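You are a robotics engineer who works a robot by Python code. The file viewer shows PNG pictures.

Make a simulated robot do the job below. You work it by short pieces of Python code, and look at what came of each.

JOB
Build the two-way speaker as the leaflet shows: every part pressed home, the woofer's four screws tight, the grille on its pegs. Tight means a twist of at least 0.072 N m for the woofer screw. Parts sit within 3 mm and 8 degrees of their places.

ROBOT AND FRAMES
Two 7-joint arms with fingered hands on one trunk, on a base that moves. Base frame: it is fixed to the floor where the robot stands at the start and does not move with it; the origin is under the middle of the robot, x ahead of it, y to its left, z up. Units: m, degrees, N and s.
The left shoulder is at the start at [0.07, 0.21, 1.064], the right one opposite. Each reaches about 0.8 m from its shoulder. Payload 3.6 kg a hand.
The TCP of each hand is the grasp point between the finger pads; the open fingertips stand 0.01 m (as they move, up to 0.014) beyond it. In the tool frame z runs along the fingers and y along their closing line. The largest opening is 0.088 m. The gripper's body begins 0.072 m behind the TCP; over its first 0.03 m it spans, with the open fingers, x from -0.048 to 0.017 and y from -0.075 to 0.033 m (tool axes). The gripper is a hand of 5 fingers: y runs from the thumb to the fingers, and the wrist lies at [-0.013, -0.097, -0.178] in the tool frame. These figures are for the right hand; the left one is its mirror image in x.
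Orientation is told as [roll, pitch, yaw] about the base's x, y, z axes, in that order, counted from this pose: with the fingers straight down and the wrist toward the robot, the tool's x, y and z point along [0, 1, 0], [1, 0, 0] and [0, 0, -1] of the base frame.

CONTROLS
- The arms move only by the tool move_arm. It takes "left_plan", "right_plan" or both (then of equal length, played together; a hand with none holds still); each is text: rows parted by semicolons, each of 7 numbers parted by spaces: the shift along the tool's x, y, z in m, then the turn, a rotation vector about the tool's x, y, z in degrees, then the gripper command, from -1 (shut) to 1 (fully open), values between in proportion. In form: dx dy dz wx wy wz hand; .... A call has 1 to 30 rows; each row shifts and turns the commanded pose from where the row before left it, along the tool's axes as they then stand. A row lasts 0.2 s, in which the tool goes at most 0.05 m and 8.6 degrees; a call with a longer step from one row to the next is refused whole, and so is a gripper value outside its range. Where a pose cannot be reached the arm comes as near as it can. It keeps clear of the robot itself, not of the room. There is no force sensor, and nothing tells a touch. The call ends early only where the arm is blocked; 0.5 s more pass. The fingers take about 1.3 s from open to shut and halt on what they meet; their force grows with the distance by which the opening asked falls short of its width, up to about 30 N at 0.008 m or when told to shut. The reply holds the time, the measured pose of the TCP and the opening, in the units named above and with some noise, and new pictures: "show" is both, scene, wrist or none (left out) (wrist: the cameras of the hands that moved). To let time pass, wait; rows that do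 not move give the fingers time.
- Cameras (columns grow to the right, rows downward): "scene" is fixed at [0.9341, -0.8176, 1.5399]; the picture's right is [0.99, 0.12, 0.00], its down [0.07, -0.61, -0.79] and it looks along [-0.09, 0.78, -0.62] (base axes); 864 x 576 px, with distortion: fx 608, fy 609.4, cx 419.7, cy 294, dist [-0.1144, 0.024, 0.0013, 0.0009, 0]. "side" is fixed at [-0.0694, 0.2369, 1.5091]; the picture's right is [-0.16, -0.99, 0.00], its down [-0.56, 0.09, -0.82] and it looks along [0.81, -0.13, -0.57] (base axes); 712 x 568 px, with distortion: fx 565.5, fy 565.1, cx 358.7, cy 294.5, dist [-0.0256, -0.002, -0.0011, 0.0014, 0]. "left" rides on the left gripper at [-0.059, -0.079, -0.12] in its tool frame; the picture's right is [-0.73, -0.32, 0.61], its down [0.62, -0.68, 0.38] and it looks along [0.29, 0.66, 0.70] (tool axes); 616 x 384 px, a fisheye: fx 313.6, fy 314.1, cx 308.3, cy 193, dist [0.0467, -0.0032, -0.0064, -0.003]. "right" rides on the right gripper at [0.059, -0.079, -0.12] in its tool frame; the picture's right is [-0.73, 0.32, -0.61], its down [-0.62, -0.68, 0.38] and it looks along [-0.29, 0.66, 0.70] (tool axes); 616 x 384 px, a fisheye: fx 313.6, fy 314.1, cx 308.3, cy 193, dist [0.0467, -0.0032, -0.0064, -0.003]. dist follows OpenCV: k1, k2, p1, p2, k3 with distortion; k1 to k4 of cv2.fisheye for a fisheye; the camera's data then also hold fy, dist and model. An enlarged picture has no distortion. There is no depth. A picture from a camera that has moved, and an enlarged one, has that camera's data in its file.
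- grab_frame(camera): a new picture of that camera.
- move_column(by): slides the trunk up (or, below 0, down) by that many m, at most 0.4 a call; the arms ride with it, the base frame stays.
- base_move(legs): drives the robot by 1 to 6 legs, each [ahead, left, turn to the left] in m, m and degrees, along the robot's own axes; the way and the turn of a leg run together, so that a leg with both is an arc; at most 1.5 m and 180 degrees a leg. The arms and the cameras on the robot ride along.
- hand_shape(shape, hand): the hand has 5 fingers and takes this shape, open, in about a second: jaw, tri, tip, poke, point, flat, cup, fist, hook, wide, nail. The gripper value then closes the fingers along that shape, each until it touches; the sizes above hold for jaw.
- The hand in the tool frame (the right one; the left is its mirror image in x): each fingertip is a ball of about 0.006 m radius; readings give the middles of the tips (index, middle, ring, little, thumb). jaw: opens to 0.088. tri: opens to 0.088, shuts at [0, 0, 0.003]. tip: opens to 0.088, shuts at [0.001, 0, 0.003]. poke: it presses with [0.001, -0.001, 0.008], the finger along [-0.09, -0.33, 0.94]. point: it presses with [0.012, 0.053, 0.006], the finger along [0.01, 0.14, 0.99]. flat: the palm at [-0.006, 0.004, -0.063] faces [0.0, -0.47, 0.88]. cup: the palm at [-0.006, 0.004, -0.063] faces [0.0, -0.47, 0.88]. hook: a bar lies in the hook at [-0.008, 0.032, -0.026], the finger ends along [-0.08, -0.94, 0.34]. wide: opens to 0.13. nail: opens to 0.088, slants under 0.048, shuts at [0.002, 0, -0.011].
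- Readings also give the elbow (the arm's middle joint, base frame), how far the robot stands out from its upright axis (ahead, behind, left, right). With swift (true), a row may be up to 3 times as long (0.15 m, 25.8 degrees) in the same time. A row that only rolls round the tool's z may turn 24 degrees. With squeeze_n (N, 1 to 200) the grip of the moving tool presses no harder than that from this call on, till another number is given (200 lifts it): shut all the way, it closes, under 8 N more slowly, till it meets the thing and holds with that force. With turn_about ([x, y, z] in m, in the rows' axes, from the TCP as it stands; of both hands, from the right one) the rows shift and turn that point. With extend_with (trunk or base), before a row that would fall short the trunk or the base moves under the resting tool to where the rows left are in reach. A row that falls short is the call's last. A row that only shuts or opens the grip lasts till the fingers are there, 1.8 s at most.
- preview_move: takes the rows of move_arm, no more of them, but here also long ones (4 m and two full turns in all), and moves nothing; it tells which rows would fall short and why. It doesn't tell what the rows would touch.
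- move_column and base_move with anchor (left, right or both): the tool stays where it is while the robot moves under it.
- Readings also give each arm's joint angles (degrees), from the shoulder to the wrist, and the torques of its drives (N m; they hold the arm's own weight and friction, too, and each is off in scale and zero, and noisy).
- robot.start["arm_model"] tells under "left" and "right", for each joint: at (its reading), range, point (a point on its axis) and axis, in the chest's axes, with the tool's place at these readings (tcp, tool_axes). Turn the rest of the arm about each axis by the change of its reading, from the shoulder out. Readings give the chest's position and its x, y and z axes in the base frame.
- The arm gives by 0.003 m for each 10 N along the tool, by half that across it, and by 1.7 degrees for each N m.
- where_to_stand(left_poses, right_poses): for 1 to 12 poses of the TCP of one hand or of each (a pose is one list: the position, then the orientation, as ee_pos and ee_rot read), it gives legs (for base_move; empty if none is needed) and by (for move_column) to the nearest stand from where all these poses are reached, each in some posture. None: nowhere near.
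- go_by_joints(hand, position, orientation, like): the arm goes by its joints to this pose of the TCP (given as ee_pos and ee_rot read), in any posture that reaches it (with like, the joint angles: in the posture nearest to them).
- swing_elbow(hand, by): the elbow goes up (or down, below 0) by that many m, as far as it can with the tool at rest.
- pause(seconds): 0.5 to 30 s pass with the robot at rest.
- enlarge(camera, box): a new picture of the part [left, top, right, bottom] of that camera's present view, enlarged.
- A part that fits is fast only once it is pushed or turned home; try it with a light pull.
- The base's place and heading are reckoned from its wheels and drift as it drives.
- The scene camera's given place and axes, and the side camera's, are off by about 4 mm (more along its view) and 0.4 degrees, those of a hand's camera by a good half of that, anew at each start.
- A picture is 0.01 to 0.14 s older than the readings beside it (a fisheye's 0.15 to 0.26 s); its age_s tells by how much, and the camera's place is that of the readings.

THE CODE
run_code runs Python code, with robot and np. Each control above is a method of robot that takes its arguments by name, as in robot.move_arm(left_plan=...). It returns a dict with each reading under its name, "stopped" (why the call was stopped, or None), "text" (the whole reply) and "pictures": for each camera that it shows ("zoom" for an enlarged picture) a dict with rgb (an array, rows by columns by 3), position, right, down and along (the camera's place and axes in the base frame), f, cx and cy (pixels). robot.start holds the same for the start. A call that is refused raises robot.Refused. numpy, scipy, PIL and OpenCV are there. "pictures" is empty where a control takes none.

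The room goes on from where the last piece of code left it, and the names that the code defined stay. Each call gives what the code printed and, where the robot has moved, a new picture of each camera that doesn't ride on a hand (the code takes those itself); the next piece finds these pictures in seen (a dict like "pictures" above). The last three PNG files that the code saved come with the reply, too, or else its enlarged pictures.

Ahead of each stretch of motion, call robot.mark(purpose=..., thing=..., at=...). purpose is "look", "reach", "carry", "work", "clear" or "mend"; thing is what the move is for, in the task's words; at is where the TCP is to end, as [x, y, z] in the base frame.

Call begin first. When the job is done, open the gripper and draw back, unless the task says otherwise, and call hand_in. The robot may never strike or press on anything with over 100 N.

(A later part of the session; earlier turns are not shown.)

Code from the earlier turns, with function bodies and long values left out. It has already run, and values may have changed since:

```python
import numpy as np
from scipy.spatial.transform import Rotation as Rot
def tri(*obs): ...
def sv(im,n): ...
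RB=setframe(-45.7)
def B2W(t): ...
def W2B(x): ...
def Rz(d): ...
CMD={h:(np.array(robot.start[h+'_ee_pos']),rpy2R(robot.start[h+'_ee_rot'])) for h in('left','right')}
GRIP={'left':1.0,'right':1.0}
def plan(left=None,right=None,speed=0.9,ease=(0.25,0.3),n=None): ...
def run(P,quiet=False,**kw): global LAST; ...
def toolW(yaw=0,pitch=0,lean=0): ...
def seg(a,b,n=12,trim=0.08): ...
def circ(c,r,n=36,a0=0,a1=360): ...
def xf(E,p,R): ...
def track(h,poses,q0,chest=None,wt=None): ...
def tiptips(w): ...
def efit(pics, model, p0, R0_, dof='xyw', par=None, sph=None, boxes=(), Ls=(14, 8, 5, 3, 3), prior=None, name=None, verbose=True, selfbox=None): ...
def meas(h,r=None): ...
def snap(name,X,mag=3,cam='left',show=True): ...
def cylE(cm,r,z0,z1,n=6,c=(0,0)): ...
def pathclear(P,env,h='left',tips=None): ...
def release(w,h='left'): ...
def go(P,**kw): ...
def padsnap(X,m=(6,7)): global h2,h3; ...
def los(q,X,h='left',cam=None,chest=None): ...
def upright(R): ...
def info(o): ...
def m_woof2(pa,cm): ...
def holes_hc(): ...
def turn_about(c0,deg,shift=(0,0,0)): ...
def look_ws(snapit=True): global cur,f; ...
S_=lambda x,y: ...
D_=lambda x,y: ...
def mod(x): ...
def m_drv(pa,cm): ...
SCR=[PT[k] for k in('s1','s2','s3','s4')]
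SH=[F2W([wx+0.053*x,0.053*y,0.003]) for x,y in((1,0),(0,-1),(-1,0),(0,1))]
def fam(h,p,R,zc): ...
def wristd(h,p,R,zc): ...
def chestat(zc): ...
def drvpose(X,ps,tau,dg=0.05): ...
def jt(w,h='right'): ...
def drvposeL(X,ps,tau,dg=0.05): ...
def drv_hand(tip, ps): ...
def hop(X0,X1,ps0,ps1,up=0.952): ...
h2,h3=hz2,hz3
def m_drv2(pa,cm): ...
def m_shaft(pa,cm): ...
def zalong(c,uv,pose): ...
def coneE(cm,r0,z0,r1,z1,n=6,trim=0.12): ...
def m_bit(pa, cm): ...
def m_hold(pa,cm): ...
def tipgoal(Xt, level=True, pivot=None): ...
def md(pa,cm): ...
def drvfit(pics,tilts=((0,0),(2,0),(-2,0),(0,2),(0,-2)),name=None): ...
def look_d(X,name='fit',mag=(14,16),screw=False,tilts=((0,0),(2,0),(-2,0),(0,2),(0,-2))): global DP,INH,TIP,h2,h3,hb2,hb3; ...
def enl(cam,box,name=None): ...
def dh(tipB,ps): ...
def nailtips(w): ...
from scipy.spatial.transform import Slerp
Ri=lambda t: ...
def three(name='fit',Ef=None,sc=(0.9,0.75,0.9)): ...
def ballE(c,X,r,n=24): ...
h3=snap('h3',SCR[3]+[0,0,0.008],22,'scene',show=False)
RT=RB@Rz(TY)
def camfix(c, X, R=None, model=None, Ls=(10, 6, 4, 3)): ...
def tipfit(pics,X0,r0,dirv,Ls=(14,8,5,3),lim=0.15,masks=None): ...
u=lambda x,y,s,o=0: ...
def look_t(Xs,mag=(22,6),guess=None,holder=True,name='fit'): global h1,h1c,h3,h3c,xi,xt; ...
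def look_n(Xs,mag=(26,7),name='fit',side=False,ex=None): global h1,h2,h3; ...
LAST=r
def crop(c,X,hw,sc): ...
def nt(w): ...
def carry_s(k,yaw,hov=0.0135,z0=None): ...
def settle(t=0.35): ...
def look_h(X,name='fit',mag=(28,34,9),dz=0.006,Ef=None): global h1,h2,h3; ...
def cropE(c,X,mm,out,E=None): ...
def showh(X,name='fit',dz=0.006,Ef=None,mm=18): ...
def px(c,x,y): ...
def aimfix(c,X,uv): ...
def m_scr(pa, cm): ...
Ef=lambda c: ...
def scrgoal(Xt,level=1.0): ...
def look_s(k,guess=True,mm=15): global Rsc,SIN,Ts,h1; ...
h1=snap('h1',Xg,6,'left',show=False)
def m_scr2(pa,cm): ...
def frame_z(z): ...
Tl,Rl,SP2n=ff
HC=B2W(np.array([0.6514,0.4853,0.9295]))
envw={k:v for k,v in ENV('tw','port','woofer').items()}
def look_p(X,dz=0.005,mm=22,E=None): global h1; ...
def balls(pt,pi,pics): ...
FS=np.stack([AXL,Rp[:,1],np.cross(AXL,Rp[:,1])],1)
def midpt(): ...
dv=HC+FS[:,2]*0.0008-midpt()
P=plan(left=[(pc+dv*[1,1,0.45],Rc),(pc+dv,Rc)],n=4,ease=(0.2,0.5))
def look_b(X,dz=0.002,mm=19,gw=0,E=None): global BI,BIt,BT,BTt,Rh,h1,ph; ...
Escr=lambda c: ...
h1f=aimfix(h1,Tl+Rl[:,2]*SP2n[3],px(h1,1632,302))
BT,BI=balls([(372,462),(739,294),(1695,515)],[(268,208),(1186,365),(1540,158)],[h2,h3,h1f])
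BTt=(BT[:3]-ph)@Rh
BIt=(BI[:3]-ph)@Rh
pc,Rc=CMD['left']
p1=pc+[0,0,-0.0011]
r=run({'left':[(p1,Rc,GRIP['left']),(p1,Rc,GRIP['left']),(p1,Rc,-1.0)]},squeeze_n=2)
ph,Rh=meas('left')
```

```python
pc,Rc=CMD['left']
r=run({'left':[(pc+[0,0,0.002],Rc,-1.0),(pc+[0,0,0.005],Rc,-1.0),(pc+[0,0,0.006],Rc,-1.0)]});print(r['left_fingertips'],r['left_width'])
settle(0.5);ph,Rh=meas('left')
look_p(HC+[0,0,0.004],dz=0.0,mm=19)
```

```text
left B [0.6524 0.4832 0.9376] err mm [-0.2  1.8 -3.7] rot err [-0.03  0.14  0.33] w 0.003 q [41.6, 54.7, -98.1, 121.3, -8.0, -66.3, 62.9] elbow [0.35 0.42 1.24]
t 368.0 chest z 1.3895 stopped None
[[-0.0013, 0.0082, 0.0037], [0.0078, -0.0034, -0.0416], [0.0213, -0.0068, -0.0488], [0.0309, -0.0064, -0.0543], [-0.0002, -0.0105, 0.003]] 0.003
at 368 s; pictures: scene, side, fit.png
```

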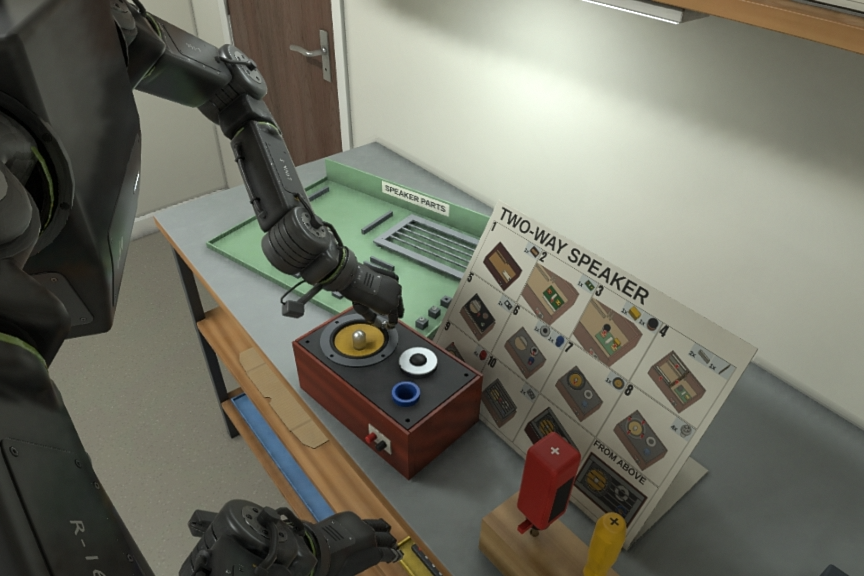

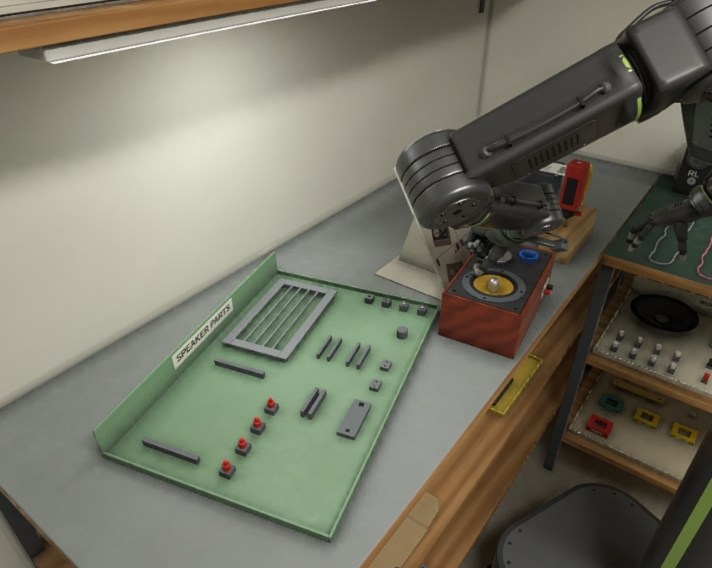

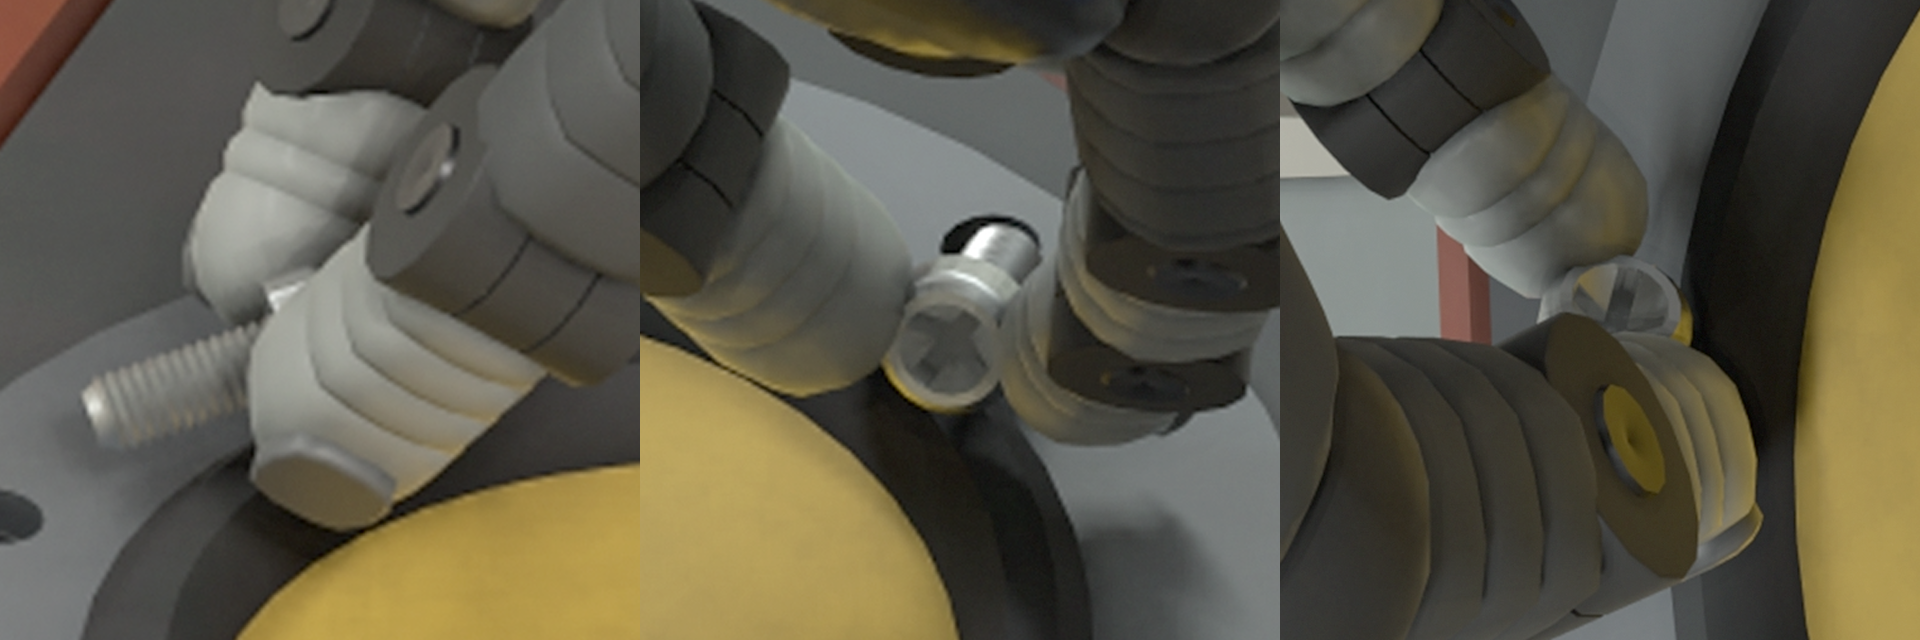

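```python
SP2=np.array([0.00243,0.0043,0.0110,0.0151,0.0029,0.0029])
def m_scr3(pa,cm):
    rs,rh,Ls_,Lt,rt,hc=SP2
    a=np.degrees(np.arctan2(cm[1],cm[0]));el=(cm[2]-Ls_)/np.hypot(cm[0],cm[1]);z1=min(Ls_-max(0,(rh-0.0008)*el)-0.0005,ZV)
    E=[]
    if z1>0.002: E.append(cylE(cm,rs,0.0008,z1,8))
    if el>0.15: E+=[circ((0,0,0.0003),rs-0.0003,7,a-60,a+60)]
    if el>0.8 and TOPV: E+=[circ((0,0,Lt),rt,16)]
    if el<=0.15: E+=[seg(-0.0012*np.array([-np.sin(np.radians(a)),np.cos(np.radians(a)),0]),0.0012*np.array([-np.sin(np.radians(a)),np.cos(np.radians(a)),0]),4)]
    return np.vstack(E)
ZV=0.008;TOPV=True
Hh,e=tri((h3,px(h3,943,351)),(h1,px(h1,1626,297)));Tt,e2=tri((h2,px(h2,95,405)),(h3,px(h3,1008,250)));print(W2B(Hh),e,W2B(Tt),e2,np.linalg.norm(Hh-Tt))
Ts,Rsc=efit([h2,h3],m_scr3,Tt,frame_z(Hh-Tt),'xyzuvw',Ls=(8,5,4,3),prior=[0.004]*3+[0.3]*3)
ax=W2B(Rsc[:,2]);print('elev',np.degrees(np.arcsin(ax[2])),'azim',np.degrees(np.arctan2(ax[1],ax[0])))
sv(np.hstack([cropE(c,HC+[0,0,0.004],19,640,xf(m_scr3([],(c['position']-Ts)@Rsc),Ts,Rsc)) for c in(h2,h3,h1)]),'fit.png')
SIN=(Rh.T@(Ts-ph),Rh.T@Rsc);print('band centre in tool',np.round((Ts+Rsc[:,2]*0.0125-ph)@Rh*1000,2),'axis',Rsc[:,2]@Rh)
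pc,Rc=CMD['left'];OFFN=B2W(np.array([0.0,0.0023,-0.003]))
for dyaw in(0,10,20):
    D=Rz(dyaw)@upright(Rsc)@Rsc.T;R1=D@Rc;p1=SH[3]+[0,0,0.0035]+D@(ph-Ts)-OFFN
    sl=Slerp([0,1],Rot.from_matrix([Rc,R1]));mid=(pc+p1)/2;mid[2]=p1[2]+0.001
    P=plan(left=[(mid,sl(0.5).as_matrix()),(p1,R1)],speed=0.85,ease=(0.2,0.25));o=track('left',P['left'],LAST['left_joint angles'])
    print(dyaw,info(o),np.round(W2B(o[-1][1]),2),los(o[-1][0],SH[3]),pathclear(P,{k:v for k,v in envw.items() if k!='wooferin'},tips=tiptips(0.006)),'tip z',[round((x[0]+OFFN+x[1]@SIN[0])[2],4) for x in P['left']])
```

```text
[0.6528 0.4831 0.9332] [0. 0.] [0.6427 0.4949 0.9282] [0.0002 0.0002] 0.01632072674698764
B [0.6424 0.4952 0.9276] rot [66.73 41.88 23.41] par [] n [19, 39] med|r| 0.50 in 0.78 sd [  0.07   0.09   0.09  14.84 115.54  35.36]
elev 17.10707687912091 azim -50.56780268028289
band centre in tool [ 0.96 -0.13  7.2 ] axis [-0.7753  0.006  -0.6316]
0 n12 [76, 51, -147, 83, 40, 43, 81] err0.2 q6[-63,43] dq20 q4max122 [0.38 0.47 1.32] 41 ((10.9, 'thumb', 'plug'), 0) tip z [np.float64(0.9283), np.float64(0.9284), np.float64(0.9285), np.float64(0.9284), np.float64(0.9281), np.float64(0.9274), np.float64(0.9268), np.float64(0.9263), np.float64(0.9261), np.float64(0.926), np.float64(0.926), np.float64(0.926)]
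10 n12 [60, 63, -121, 89, 30, 30, 86] err0.2 q6[-64,30] dq10 q4max122 [0.33 0.43 1.3 ] 27 ((10.8, 'thumb', 'plug'), 0) tip z [np.float64(0.9283), np.float64(0.9284), np.float64(0.9285), np.float64(0.9284), np.float64(0.9281), np.float64(0.9274), np.float64(0.9268), np.float64(0.9263), np.float64(0.9261), np.float64(0.926), np.float64(0.926), np.float64(0.926)]
20 n13 [25, 67, -77, 95, 12, 18, 98] err0.1 q6[-64,18] dq8 q4max122 [0.29 0.37 1.26] 12 ((10.7, 'thumb', 'plug'), 0) tip z [np.float64(0.9283), np.float64(0.9284), np.float64(0.9285), np.float64(0.9285), np.float64(0.9283), np.float64(0.9278), np.float64(0.9271), np.float64(0.9266), np.float64(0.9263), np.float64(0.9261), np.float64(0.926), np.float64(0.926), np.float64(0.926)]
at 368 s; pictures: fit.png
```

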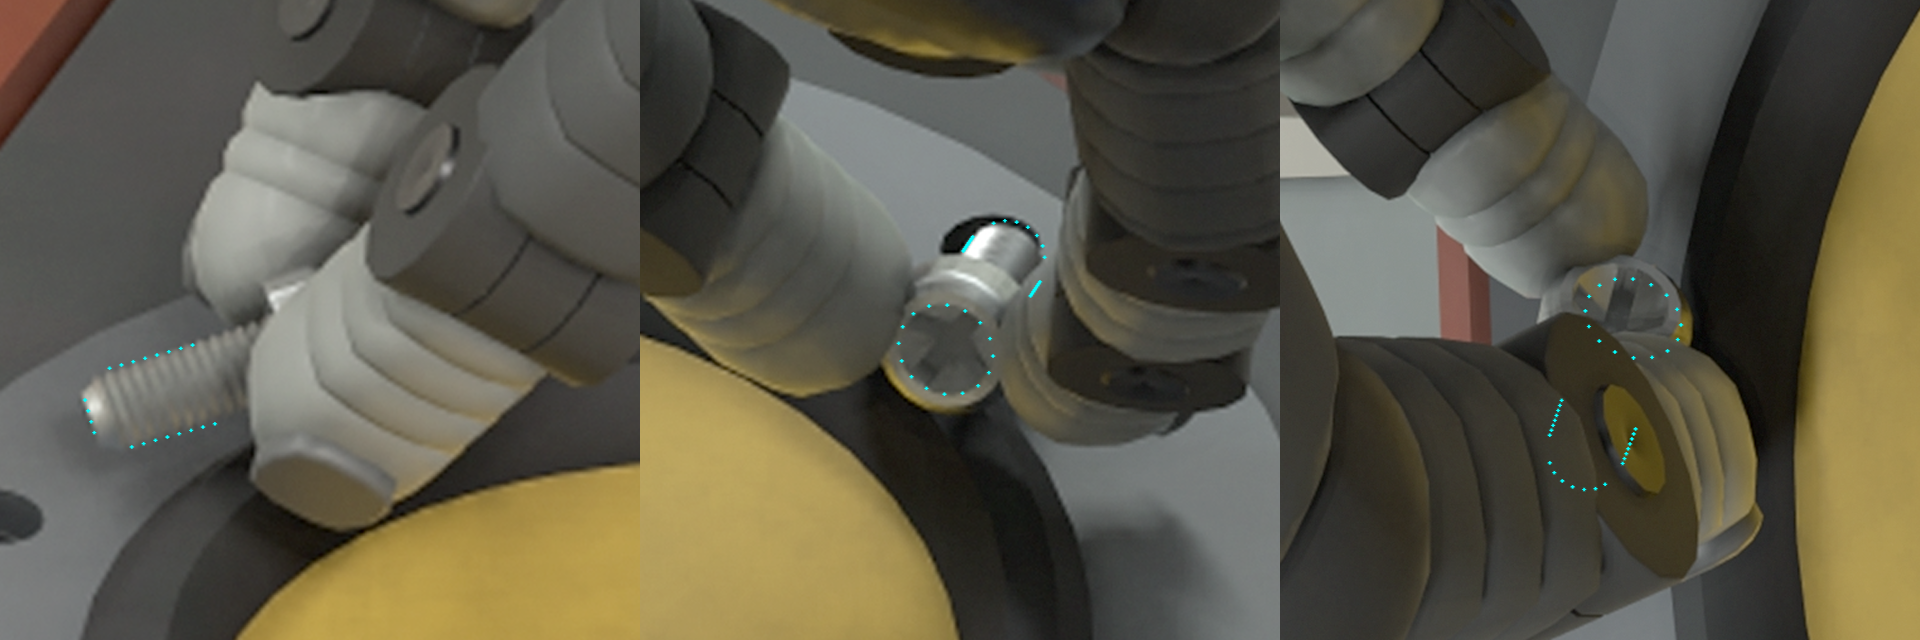

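```python
SP2=np.array([0.00243,0.0043,0.0121,0.0162,0.0029,0.0029])
def m_scr3(pa,cm):
    rs,rh,Ls_,Lt,rt,hc=SP2
    a=np.degrees(np.arctan2(cm[1],cm[0]));el=(cm[2]-Ls_)/np.hypot(cm[0],cm[1]);z1=min(Ls_-max(0,(rh-0.0008)*el)-0.0005,ZV)
    E=[]
    if z1>0.003: E.append(cylE(cm,rs,0.0013,z1,8))
    if el>0.15: E+=[circ((0,0,0.0010),rs-0.0001,7,a-55,a+55)]
    if el>0.7 and TOPV and np.linalg.norm(cm)<1.0: E+=[circ((0,0,Lt),rt,16)]
    return np.vstack(E)
D=Rz(10)@upright(Rsc)@Rsc.T;R1=D@Rc;p1=SH[3]+[0,0,0.004]+D@(ph-Ts)-OFFN
sl=Slerp([0,1],Rot.from_matrix([Rc,R1]));mid=(pc+p1)/2;mid[2]=p1[2]+0.001
P=plan(left=[(mid,sl(0.5).as_matrix()),(p1,R1)],speed=0.8,ease=(0.25,0.3))
robot.mark(purpose='carry',thing='woofer screw',at=p1.round(4).tolist())
r=go(P);print(r['left_fingertips'],r['left_width'])
def look_s(k,mm=15,dz=0.007,Ls=(10,6,4,3)):
    global Ts,Rsc,h1,SIN,ph,Rh
    settle();ph,Rh=meas('left');T0_=ph+Rh@SIN[0];R0s=Rh@SIN[1];X=SH[k]
    padsnap(X+[0,0,dz],(28,34));h1=snap('h1',X+[0,0,dz],9,'left',show=False)
    try: Ts,Rsc=efit([h2,h3],m_scr3,T0_,R0s,'xyzuv',Ls=Ls,prior=[0.004]*3+[0.2]*2)
    except Exception as e: print('fit failed',e);Ts,Rsc=T0_,R0s
    rep_s(k,mm,dz);print('vs guess',np.round(W2B(Ts-T0_)*1000,2))
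def rep_s(k,mm=15,dz=0.007):
    global SIN
    X=SH[k];print('tip',np.round(W2B(Ts-X)*1000,2),'tilt',np.round(np.degrees(W2B(Rsc[:,2])[:2]),1),'band in tool',np.round((Ts+Rsc[:,2]*0.0136-ph)@Rh*1000,2))
    SIN=(Rh.T@(Ts-ph),Rh.T@Rsc)
    showh(X,dz=dz,Ef=lambda c:np.vstack([xf(m_scr3([],(c['position']-Ts)@Rsc),Ts,Rsc),xf(circ((0,0,0),0.0029,16),X,RB)]),mm=mm)
look_s(3,dz=0.009)
```

```text
left B [0.632  0.5014 0.9453] err mm [-0.9  2.4 -2. ] rot err [-0.18  0.2   0.24] w 0.0027 q [61.1, 62.0, -122.7, 88.6, 32.3, 30.3, 84.8] elbow [0.33 0.44 1.3 ]
t 371.1 chest z 1.3907 stopped None
[[-0.0013, 0.0082, 0.0037], [0.0078, -0.0034, -0.0416], [0.0213, -0.0068, -0.0488], [0.0309, -0.0064, -0.0543], [-0.0002, -0.0105, 0.003]] 0.0027
B [0.6365 0.4982 0.9275] rot [ 0.8  -1.12  5.39] par [] n [18, 39] med|r| 0.51 in 0.82 sd [0.06 0.09 0.06 8.31 7.64]
tip [-0.14  0.26  5.04] tilt [-1.  -0.9] band in tool [-0.24  0.18  6.81]
vs guess [0.77 0.13 0.08]
at 371 s; pictures: scene, side, fit.png
```

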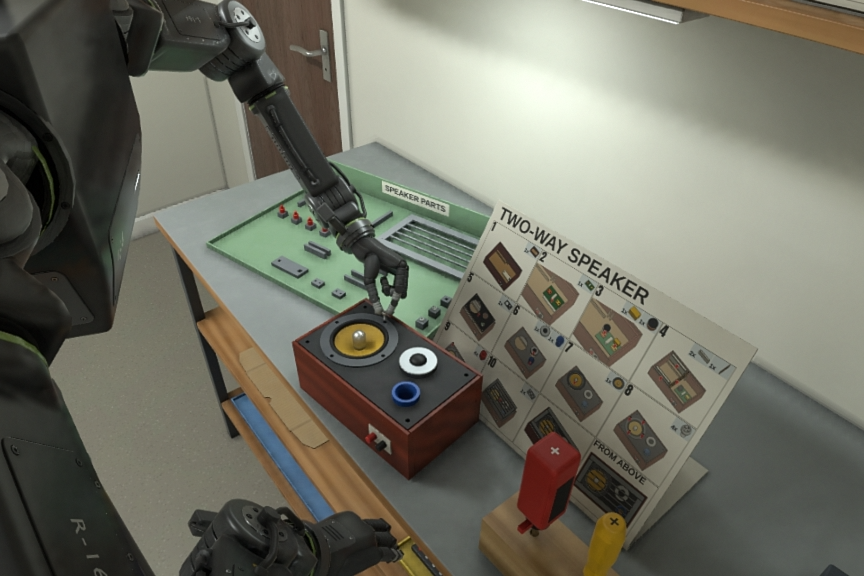

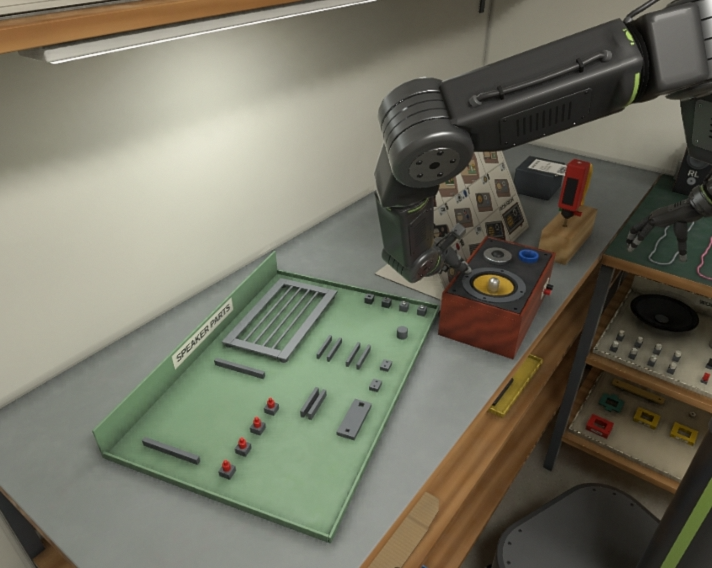

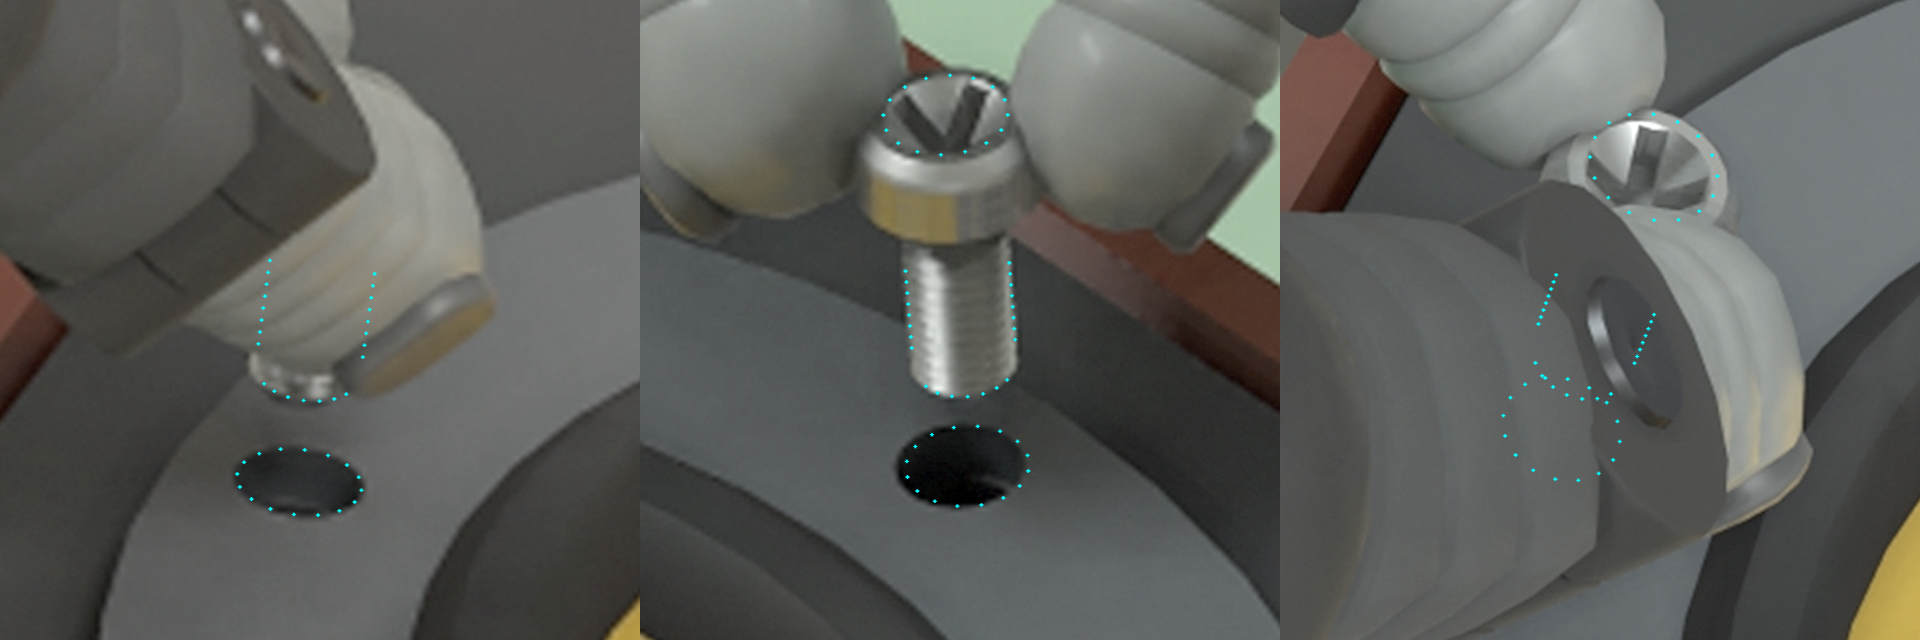

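```python
pc,Rc=CMD['left'];d=B2W(np.array([0.0,-0.0004,0]))
P={'left':[(pc+d+[0,0,-z],Rc,-1.0) for z in(0.002,0.0045,0.0065,0.0082)]}
r=go(P);print(r['left_fingertips'],r['left_width'])
look_s(3,dz=0.005)
```

```text
left B [0.6319 0.5024 0.9363] err mm [-1.   3.9 -2.8] rot err [-0.2   0.15  0.21] w 0.0027 q [59.6, 60.9, -122.1, 86.7, 32.9, 31.1, 84.2] elbow [0.33 0.44 1.29]
t 372.5 chest z 1.3907 stopped None
[[-0.0013, 0.0082, 0.0037], [0.0078, -0.0034, -0.0416], [0.0213, -0.0068, -0.0488], [0.0309, -0.0064, -0.0543], [-0.0002, -0.0105, 0.003]] 0.0027
B [0.637  0.4999 0.9192] rot [ 7.3  -2.69  5.14] par [] n [17, 37] med|r| 0.83 in 0.63 sd [ 0.09  0.1   0.09 10.38  7.84]
tip [ 0.32  1.94 -3.29] tilt [-2.  -7.5] band in tool [-1.13 -0.35  7.18]
vs guess [0.51 0.61 0.58]
at 373 s; pictures: scene, side, fit.png
```

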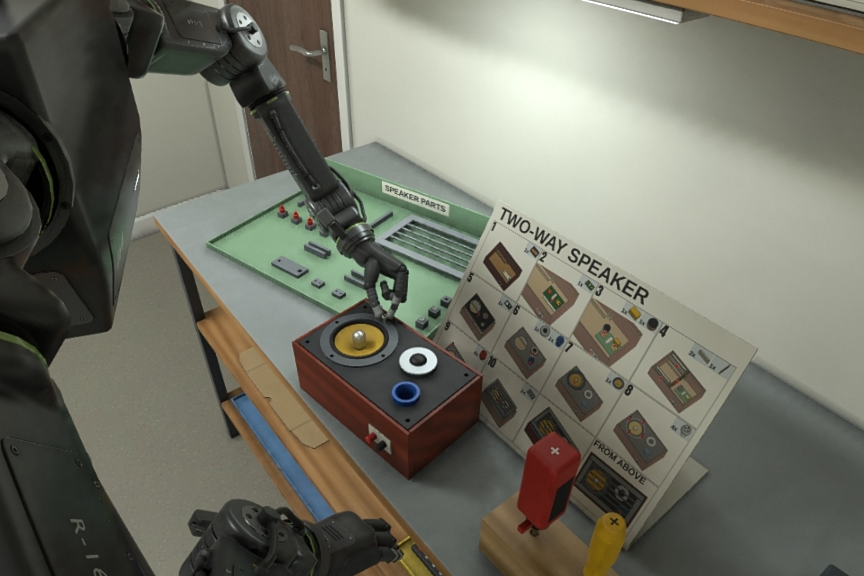

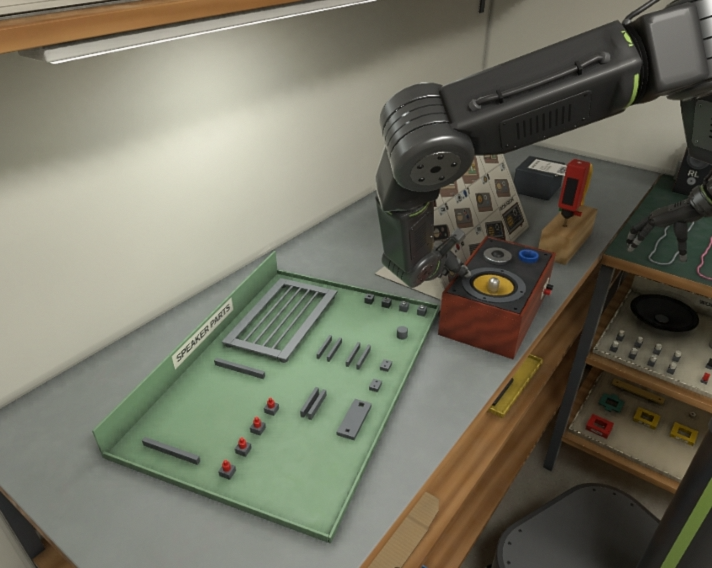

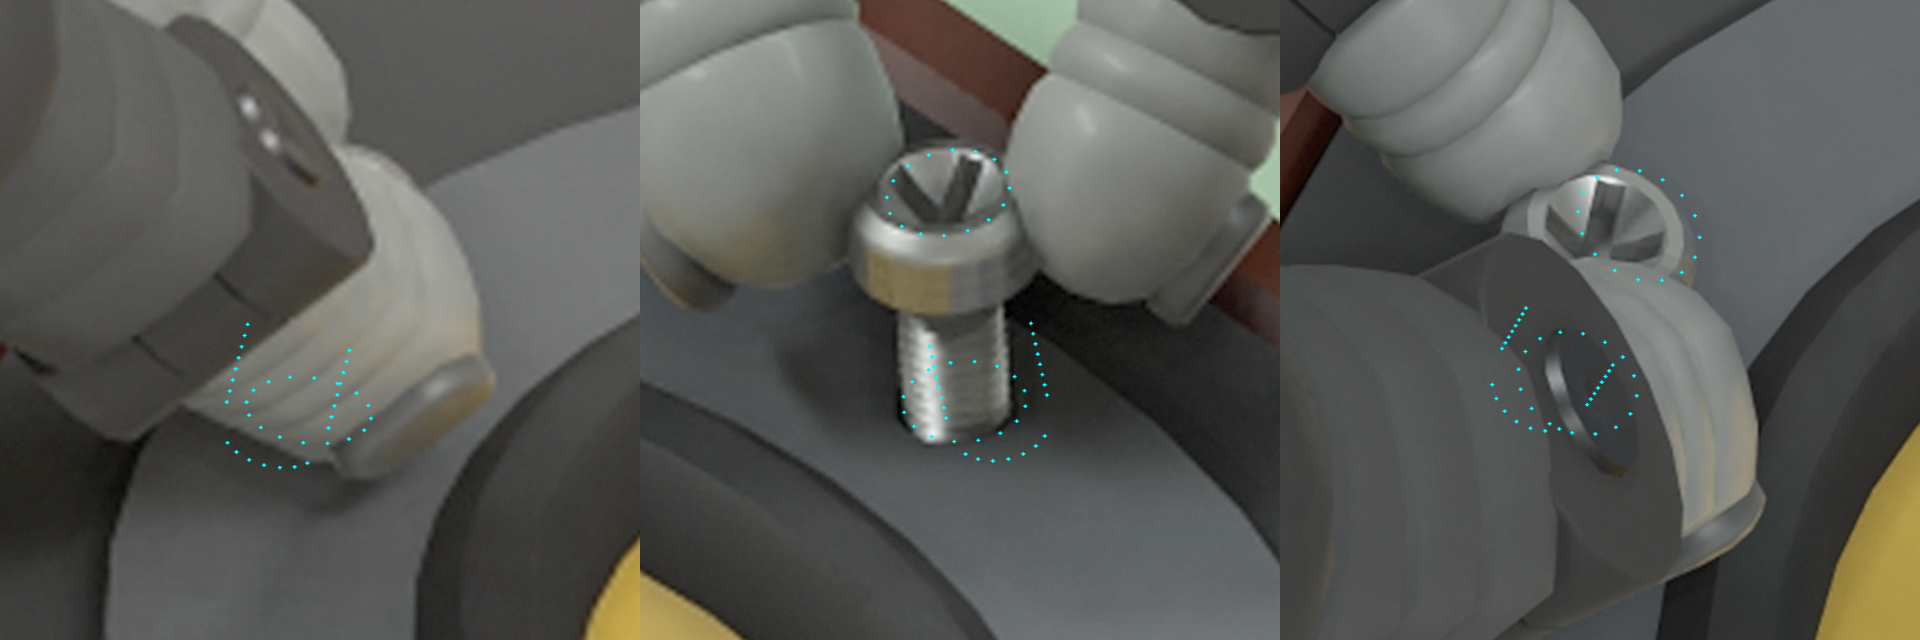

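```python
def headpos(k,X0=None,dz=0.008,cams=('side','scene'),mm=13,show=True,hand=None):
    # head of a screw standing in hole k: its top is taken on the hole's axis when only one camera sees it
    global h1
    settle();padsnap(SH[k]+[0,0,dz],(28,34))
    if hand: h1=snap('h1',SH[k]+[0,0,dz],9,hand,show=False)
    E0=np.vstack([[SH[k]+[0,0,z*0.001] for z in range(0,18)],xf(circ((0,0,0),0.0029,12),SH[k],RB)[:,:3],xf(circ((0,0,0.010),0.0029,12),SH[k],RB)[:,:3]])
    sv(np.hstack([cropE(c,SH[k]+[0,0,dz],mm,640,E0) for c in((h2,h3,h1) if hand else (h2,h3))]),'fit.png')
pc,Rc=CMD['left']
P={'left':[(pc+[0,0,-z],Rc,-1.0) for z in(0.001,0.002)]}
r=go(P);print(r['left_fingertips'],r['left_width'])
headpos(3,hand='left')
```

```text
left B [0.6328 0.5021 0.9339] err mm [-0.2  3.5 -3.2] rot err [-0.25  0.2   0.26] w 0.0027 q [59.2, 60.6, -121.9, 86.2, 33.0, 31.4, 84.1] elbow [0.34 0.44 1.29]
t 373.3 chest z 1.3907 stopped None
[[-0.0013, 0.0082, 0.0037], [0.0078, -0.0034, -0.0416], [0.0213, -0.0068, -0.0488], [0.0309, -0.0064, -0.0543], [-0.0002, -0.0105, 0.003]] 0.0027
at 373 s; pictures: scene, side, fit.png
```

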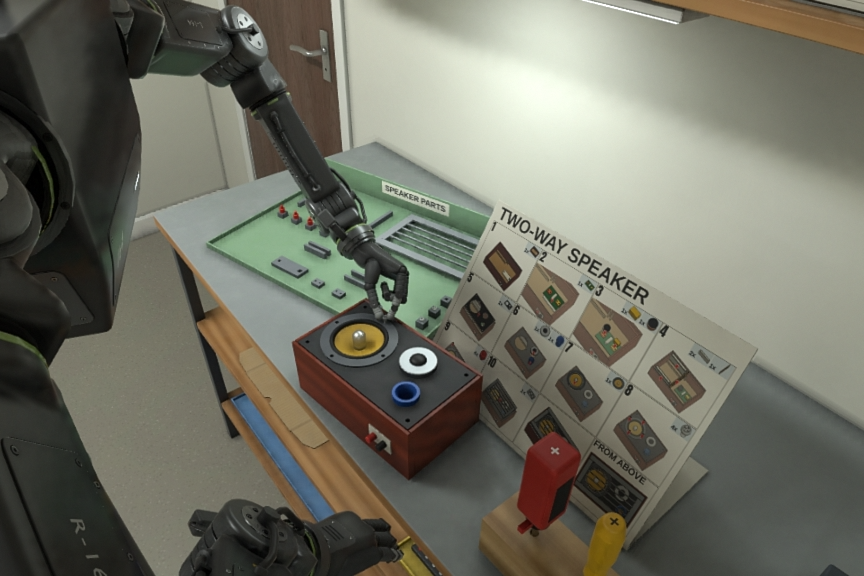

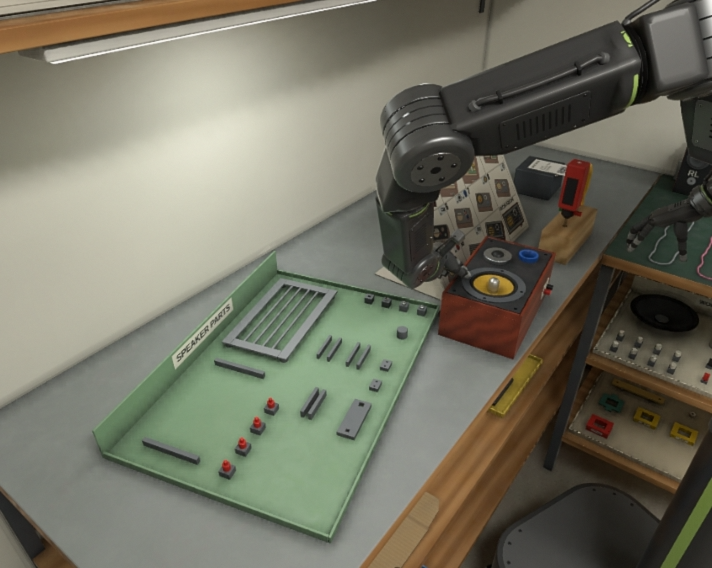

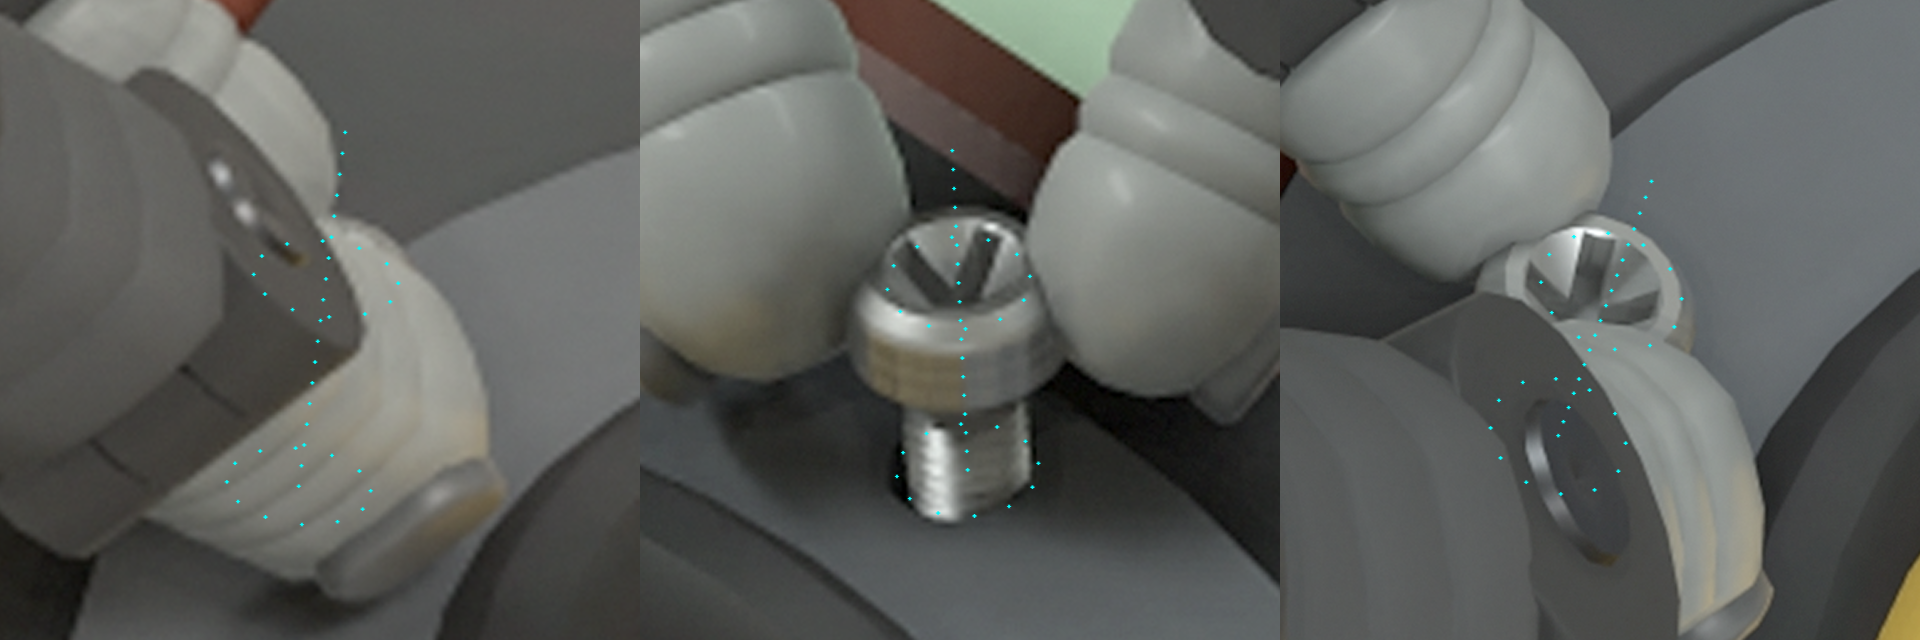

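```python
pc,Rc=CMD['left']
robot.mark(purpose='clear',thing='woofer screw',at=(pc+[0,0,0.02]).round(4).tolist())
r=run({'left':release(0.015)});print(r['left_fingertips'],r['left_width'])
Rs=toolW(-50);OFFN=B2W(np.array([-0.0007,0.0023,-0.003]))
BM=np.array([0.0004,0.0003,0.0033])   # middle between the tips, tool frame
def over(i,up): return SCR[i]+[0,0,0.0022+up]-Rs@BM-OFFN
e=over(2,0.008);sl=Slerp([0,1],Rot.from_matrix([Rc,Rs]));eB=W2B(e)
wps=[(pc+[0,0,0.016]-Rc[:,2]*0.006,Rc),(B2W(np.array([0.600,0.575,0.962])),sl(0.45).as_matrix()),(B2W(np.array([eB[0],eB[1]-0.006,0.905])),sl(0.95).as_matrix()),(e,Rs)]
P=plan(left=wps,speed=0.7,ease=(0.25,0.35));o=track('left',P['left'],LAST['left_joint angles']);print(info(o))
envs={k:v for k,v in envw.items() if k!='trayfloor'}
print(pathclear(P,envs,tips=tiptips(0.015)),pathclear({'left':P['left'][:]},{k:v for k,v in envs.items() if k not in('wooferin','baffle')},tips=tiptips(0.015)))
headpos(3,hand='left')
```

```text
left B [0.6326 0.5022 0.934 ] err mm [-0.3  3.6 -3.1] rot err [-0.16  0.22  0.32] w 0.013 q [59.2, 60.6, -121.9, 86.3, 33.0, 31.3, 84.0] elbow [0.34 0.44 1.29]
t 374.6 chest z 1.3907 stopped None
[[-0.0001, 0.0129, 0.0047], [0.0069, -0.0031, -0.0398], [0.0211, -0.0059, -0.0472], [0.0306, -0.0075, -0.0526], [-0.0008, -0.0149, 0.0032]] 0.013
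n13 [59, 51, -116, 71, 5, -1, 79] err0.1 q6[-2,30] dq7 q4max91
((6.4, 'thumb', 'wooferin'), 0) ((14.7, 'index', 'backrim'), 0)
at 375 s; pictures: scene, side, fit.png
```

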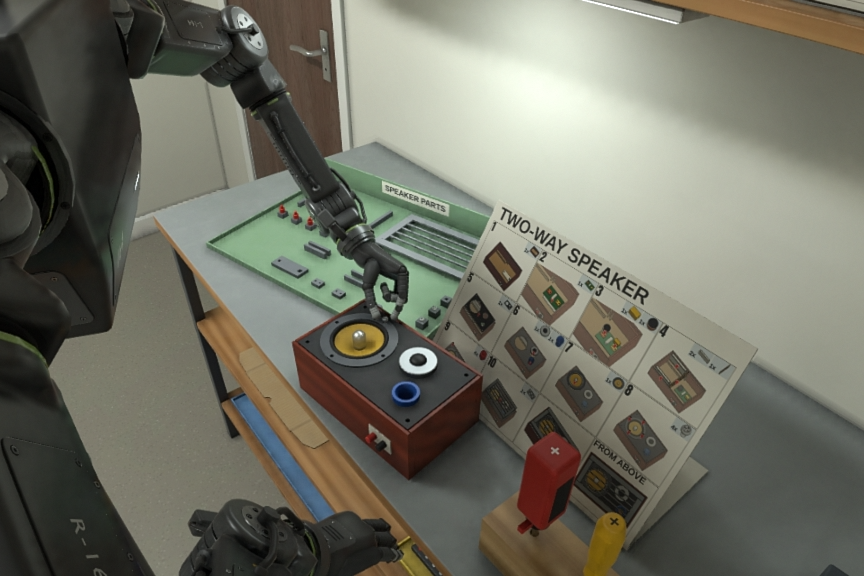

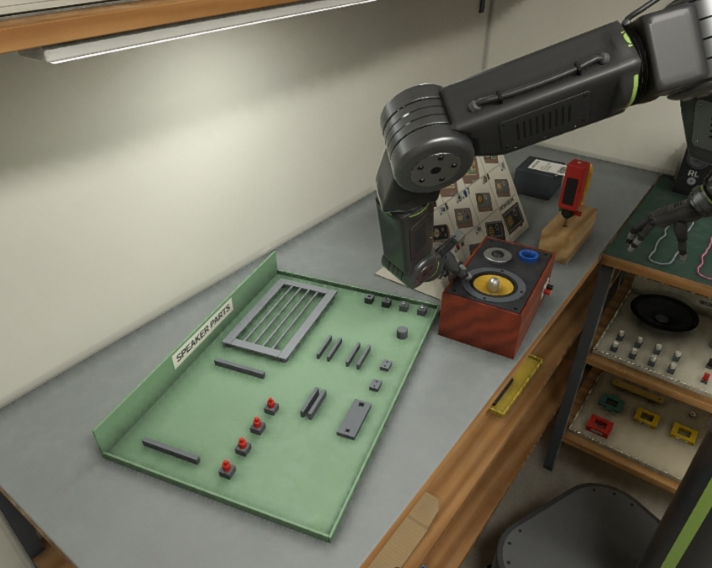

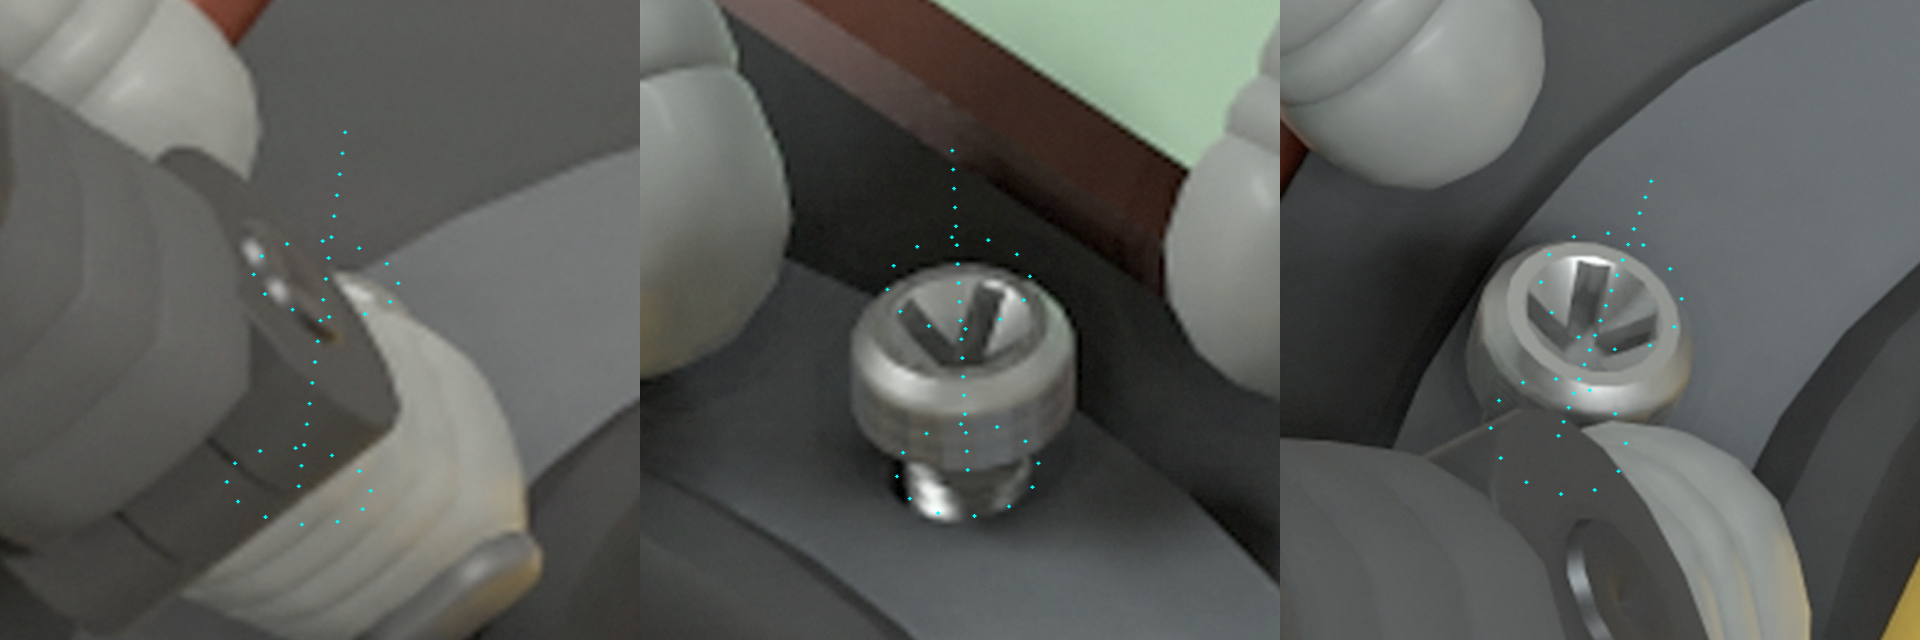

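```python
robot.mark(purpose='reach',thing='woofer screw',at=over(2,0).round(4).tolist())
r=go(P);print(r['left_fingertips'],r['left_width'])
def tips_at(i,dz=0.004,mm=20,cams=None,guess=None):
    # the two tips against the screw in its holder
    global BT,BI,ph,Rh,h1,h1f
    settle(0.4);ph,Rh=meas('left');X=SCR[i]
    padsnap(X+[0,0,dz],(22,26));h1=snap('h1',X+[0,0,dz],7,'left',show=False)
    ft=np.array(LAST['left_fingertips']);gt=ph+Rh@np.array([0.0004,ft[4][1],0.003]);gi=ph+Rh@np.array([0.0004,ft[0][1]+0.0003,0.0036])
    BT=np.r_[gt,0.0065];BI=np.r_[gi,0.006];h1f=h1
    show_t(i,dz,mm)
def show_t(i,dz=0.004,mm=20):
    X=SCR[i]
    sv(np.hstack([cropE(c,X+[0,0,dz],mm,640,np.vstack([ballE(c,BT[:3],BT[3]),ballE(c,BI[:3],BI[3]),xf(m_hold([],(c['position']-X)@RT),X,RT)])) for c in(h2,h3,h1f)]),'fit.png')
    print('rel head top (tool axes) thumb',np.round((BT[:3]-X)@Rh*1000,2),'index',np.round((BI[:3]-X)@Rh*1000,2),'mid',np.round((midpt()-X)@Rh*1000,2))
tips_at(2,dz=0.006)
```

```text
left B [0.5811 0.6426 0.8562] err mm [-0.6  2.1 -1.9] rot err [0.05 0.09 0.22] w 0.017 q [58.7, 50.9, -115.2, 70.7, 6.1, -0.9, 78.3] elbow [0.38 0.46 1.27]
t 377.7 chest z 1.3907 stopped None
[[0.0008, 0.0126, 0.0034], [0.0069, -0.0031, -0.0398], [0.0211, -0.0059, -0.0472], [0.0298, -0.0065, -0.0518], [-0.0008, -0.0149, 0.0032]] 0.017
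rel head top (tool axes) thumb [ -0.16 -15.26 -11.64] index [ -0.16  12.54 -11.04] mid [ -0.16  -1.11 -11.34]
at 378 s; pictures: scene, side, fit.png
```

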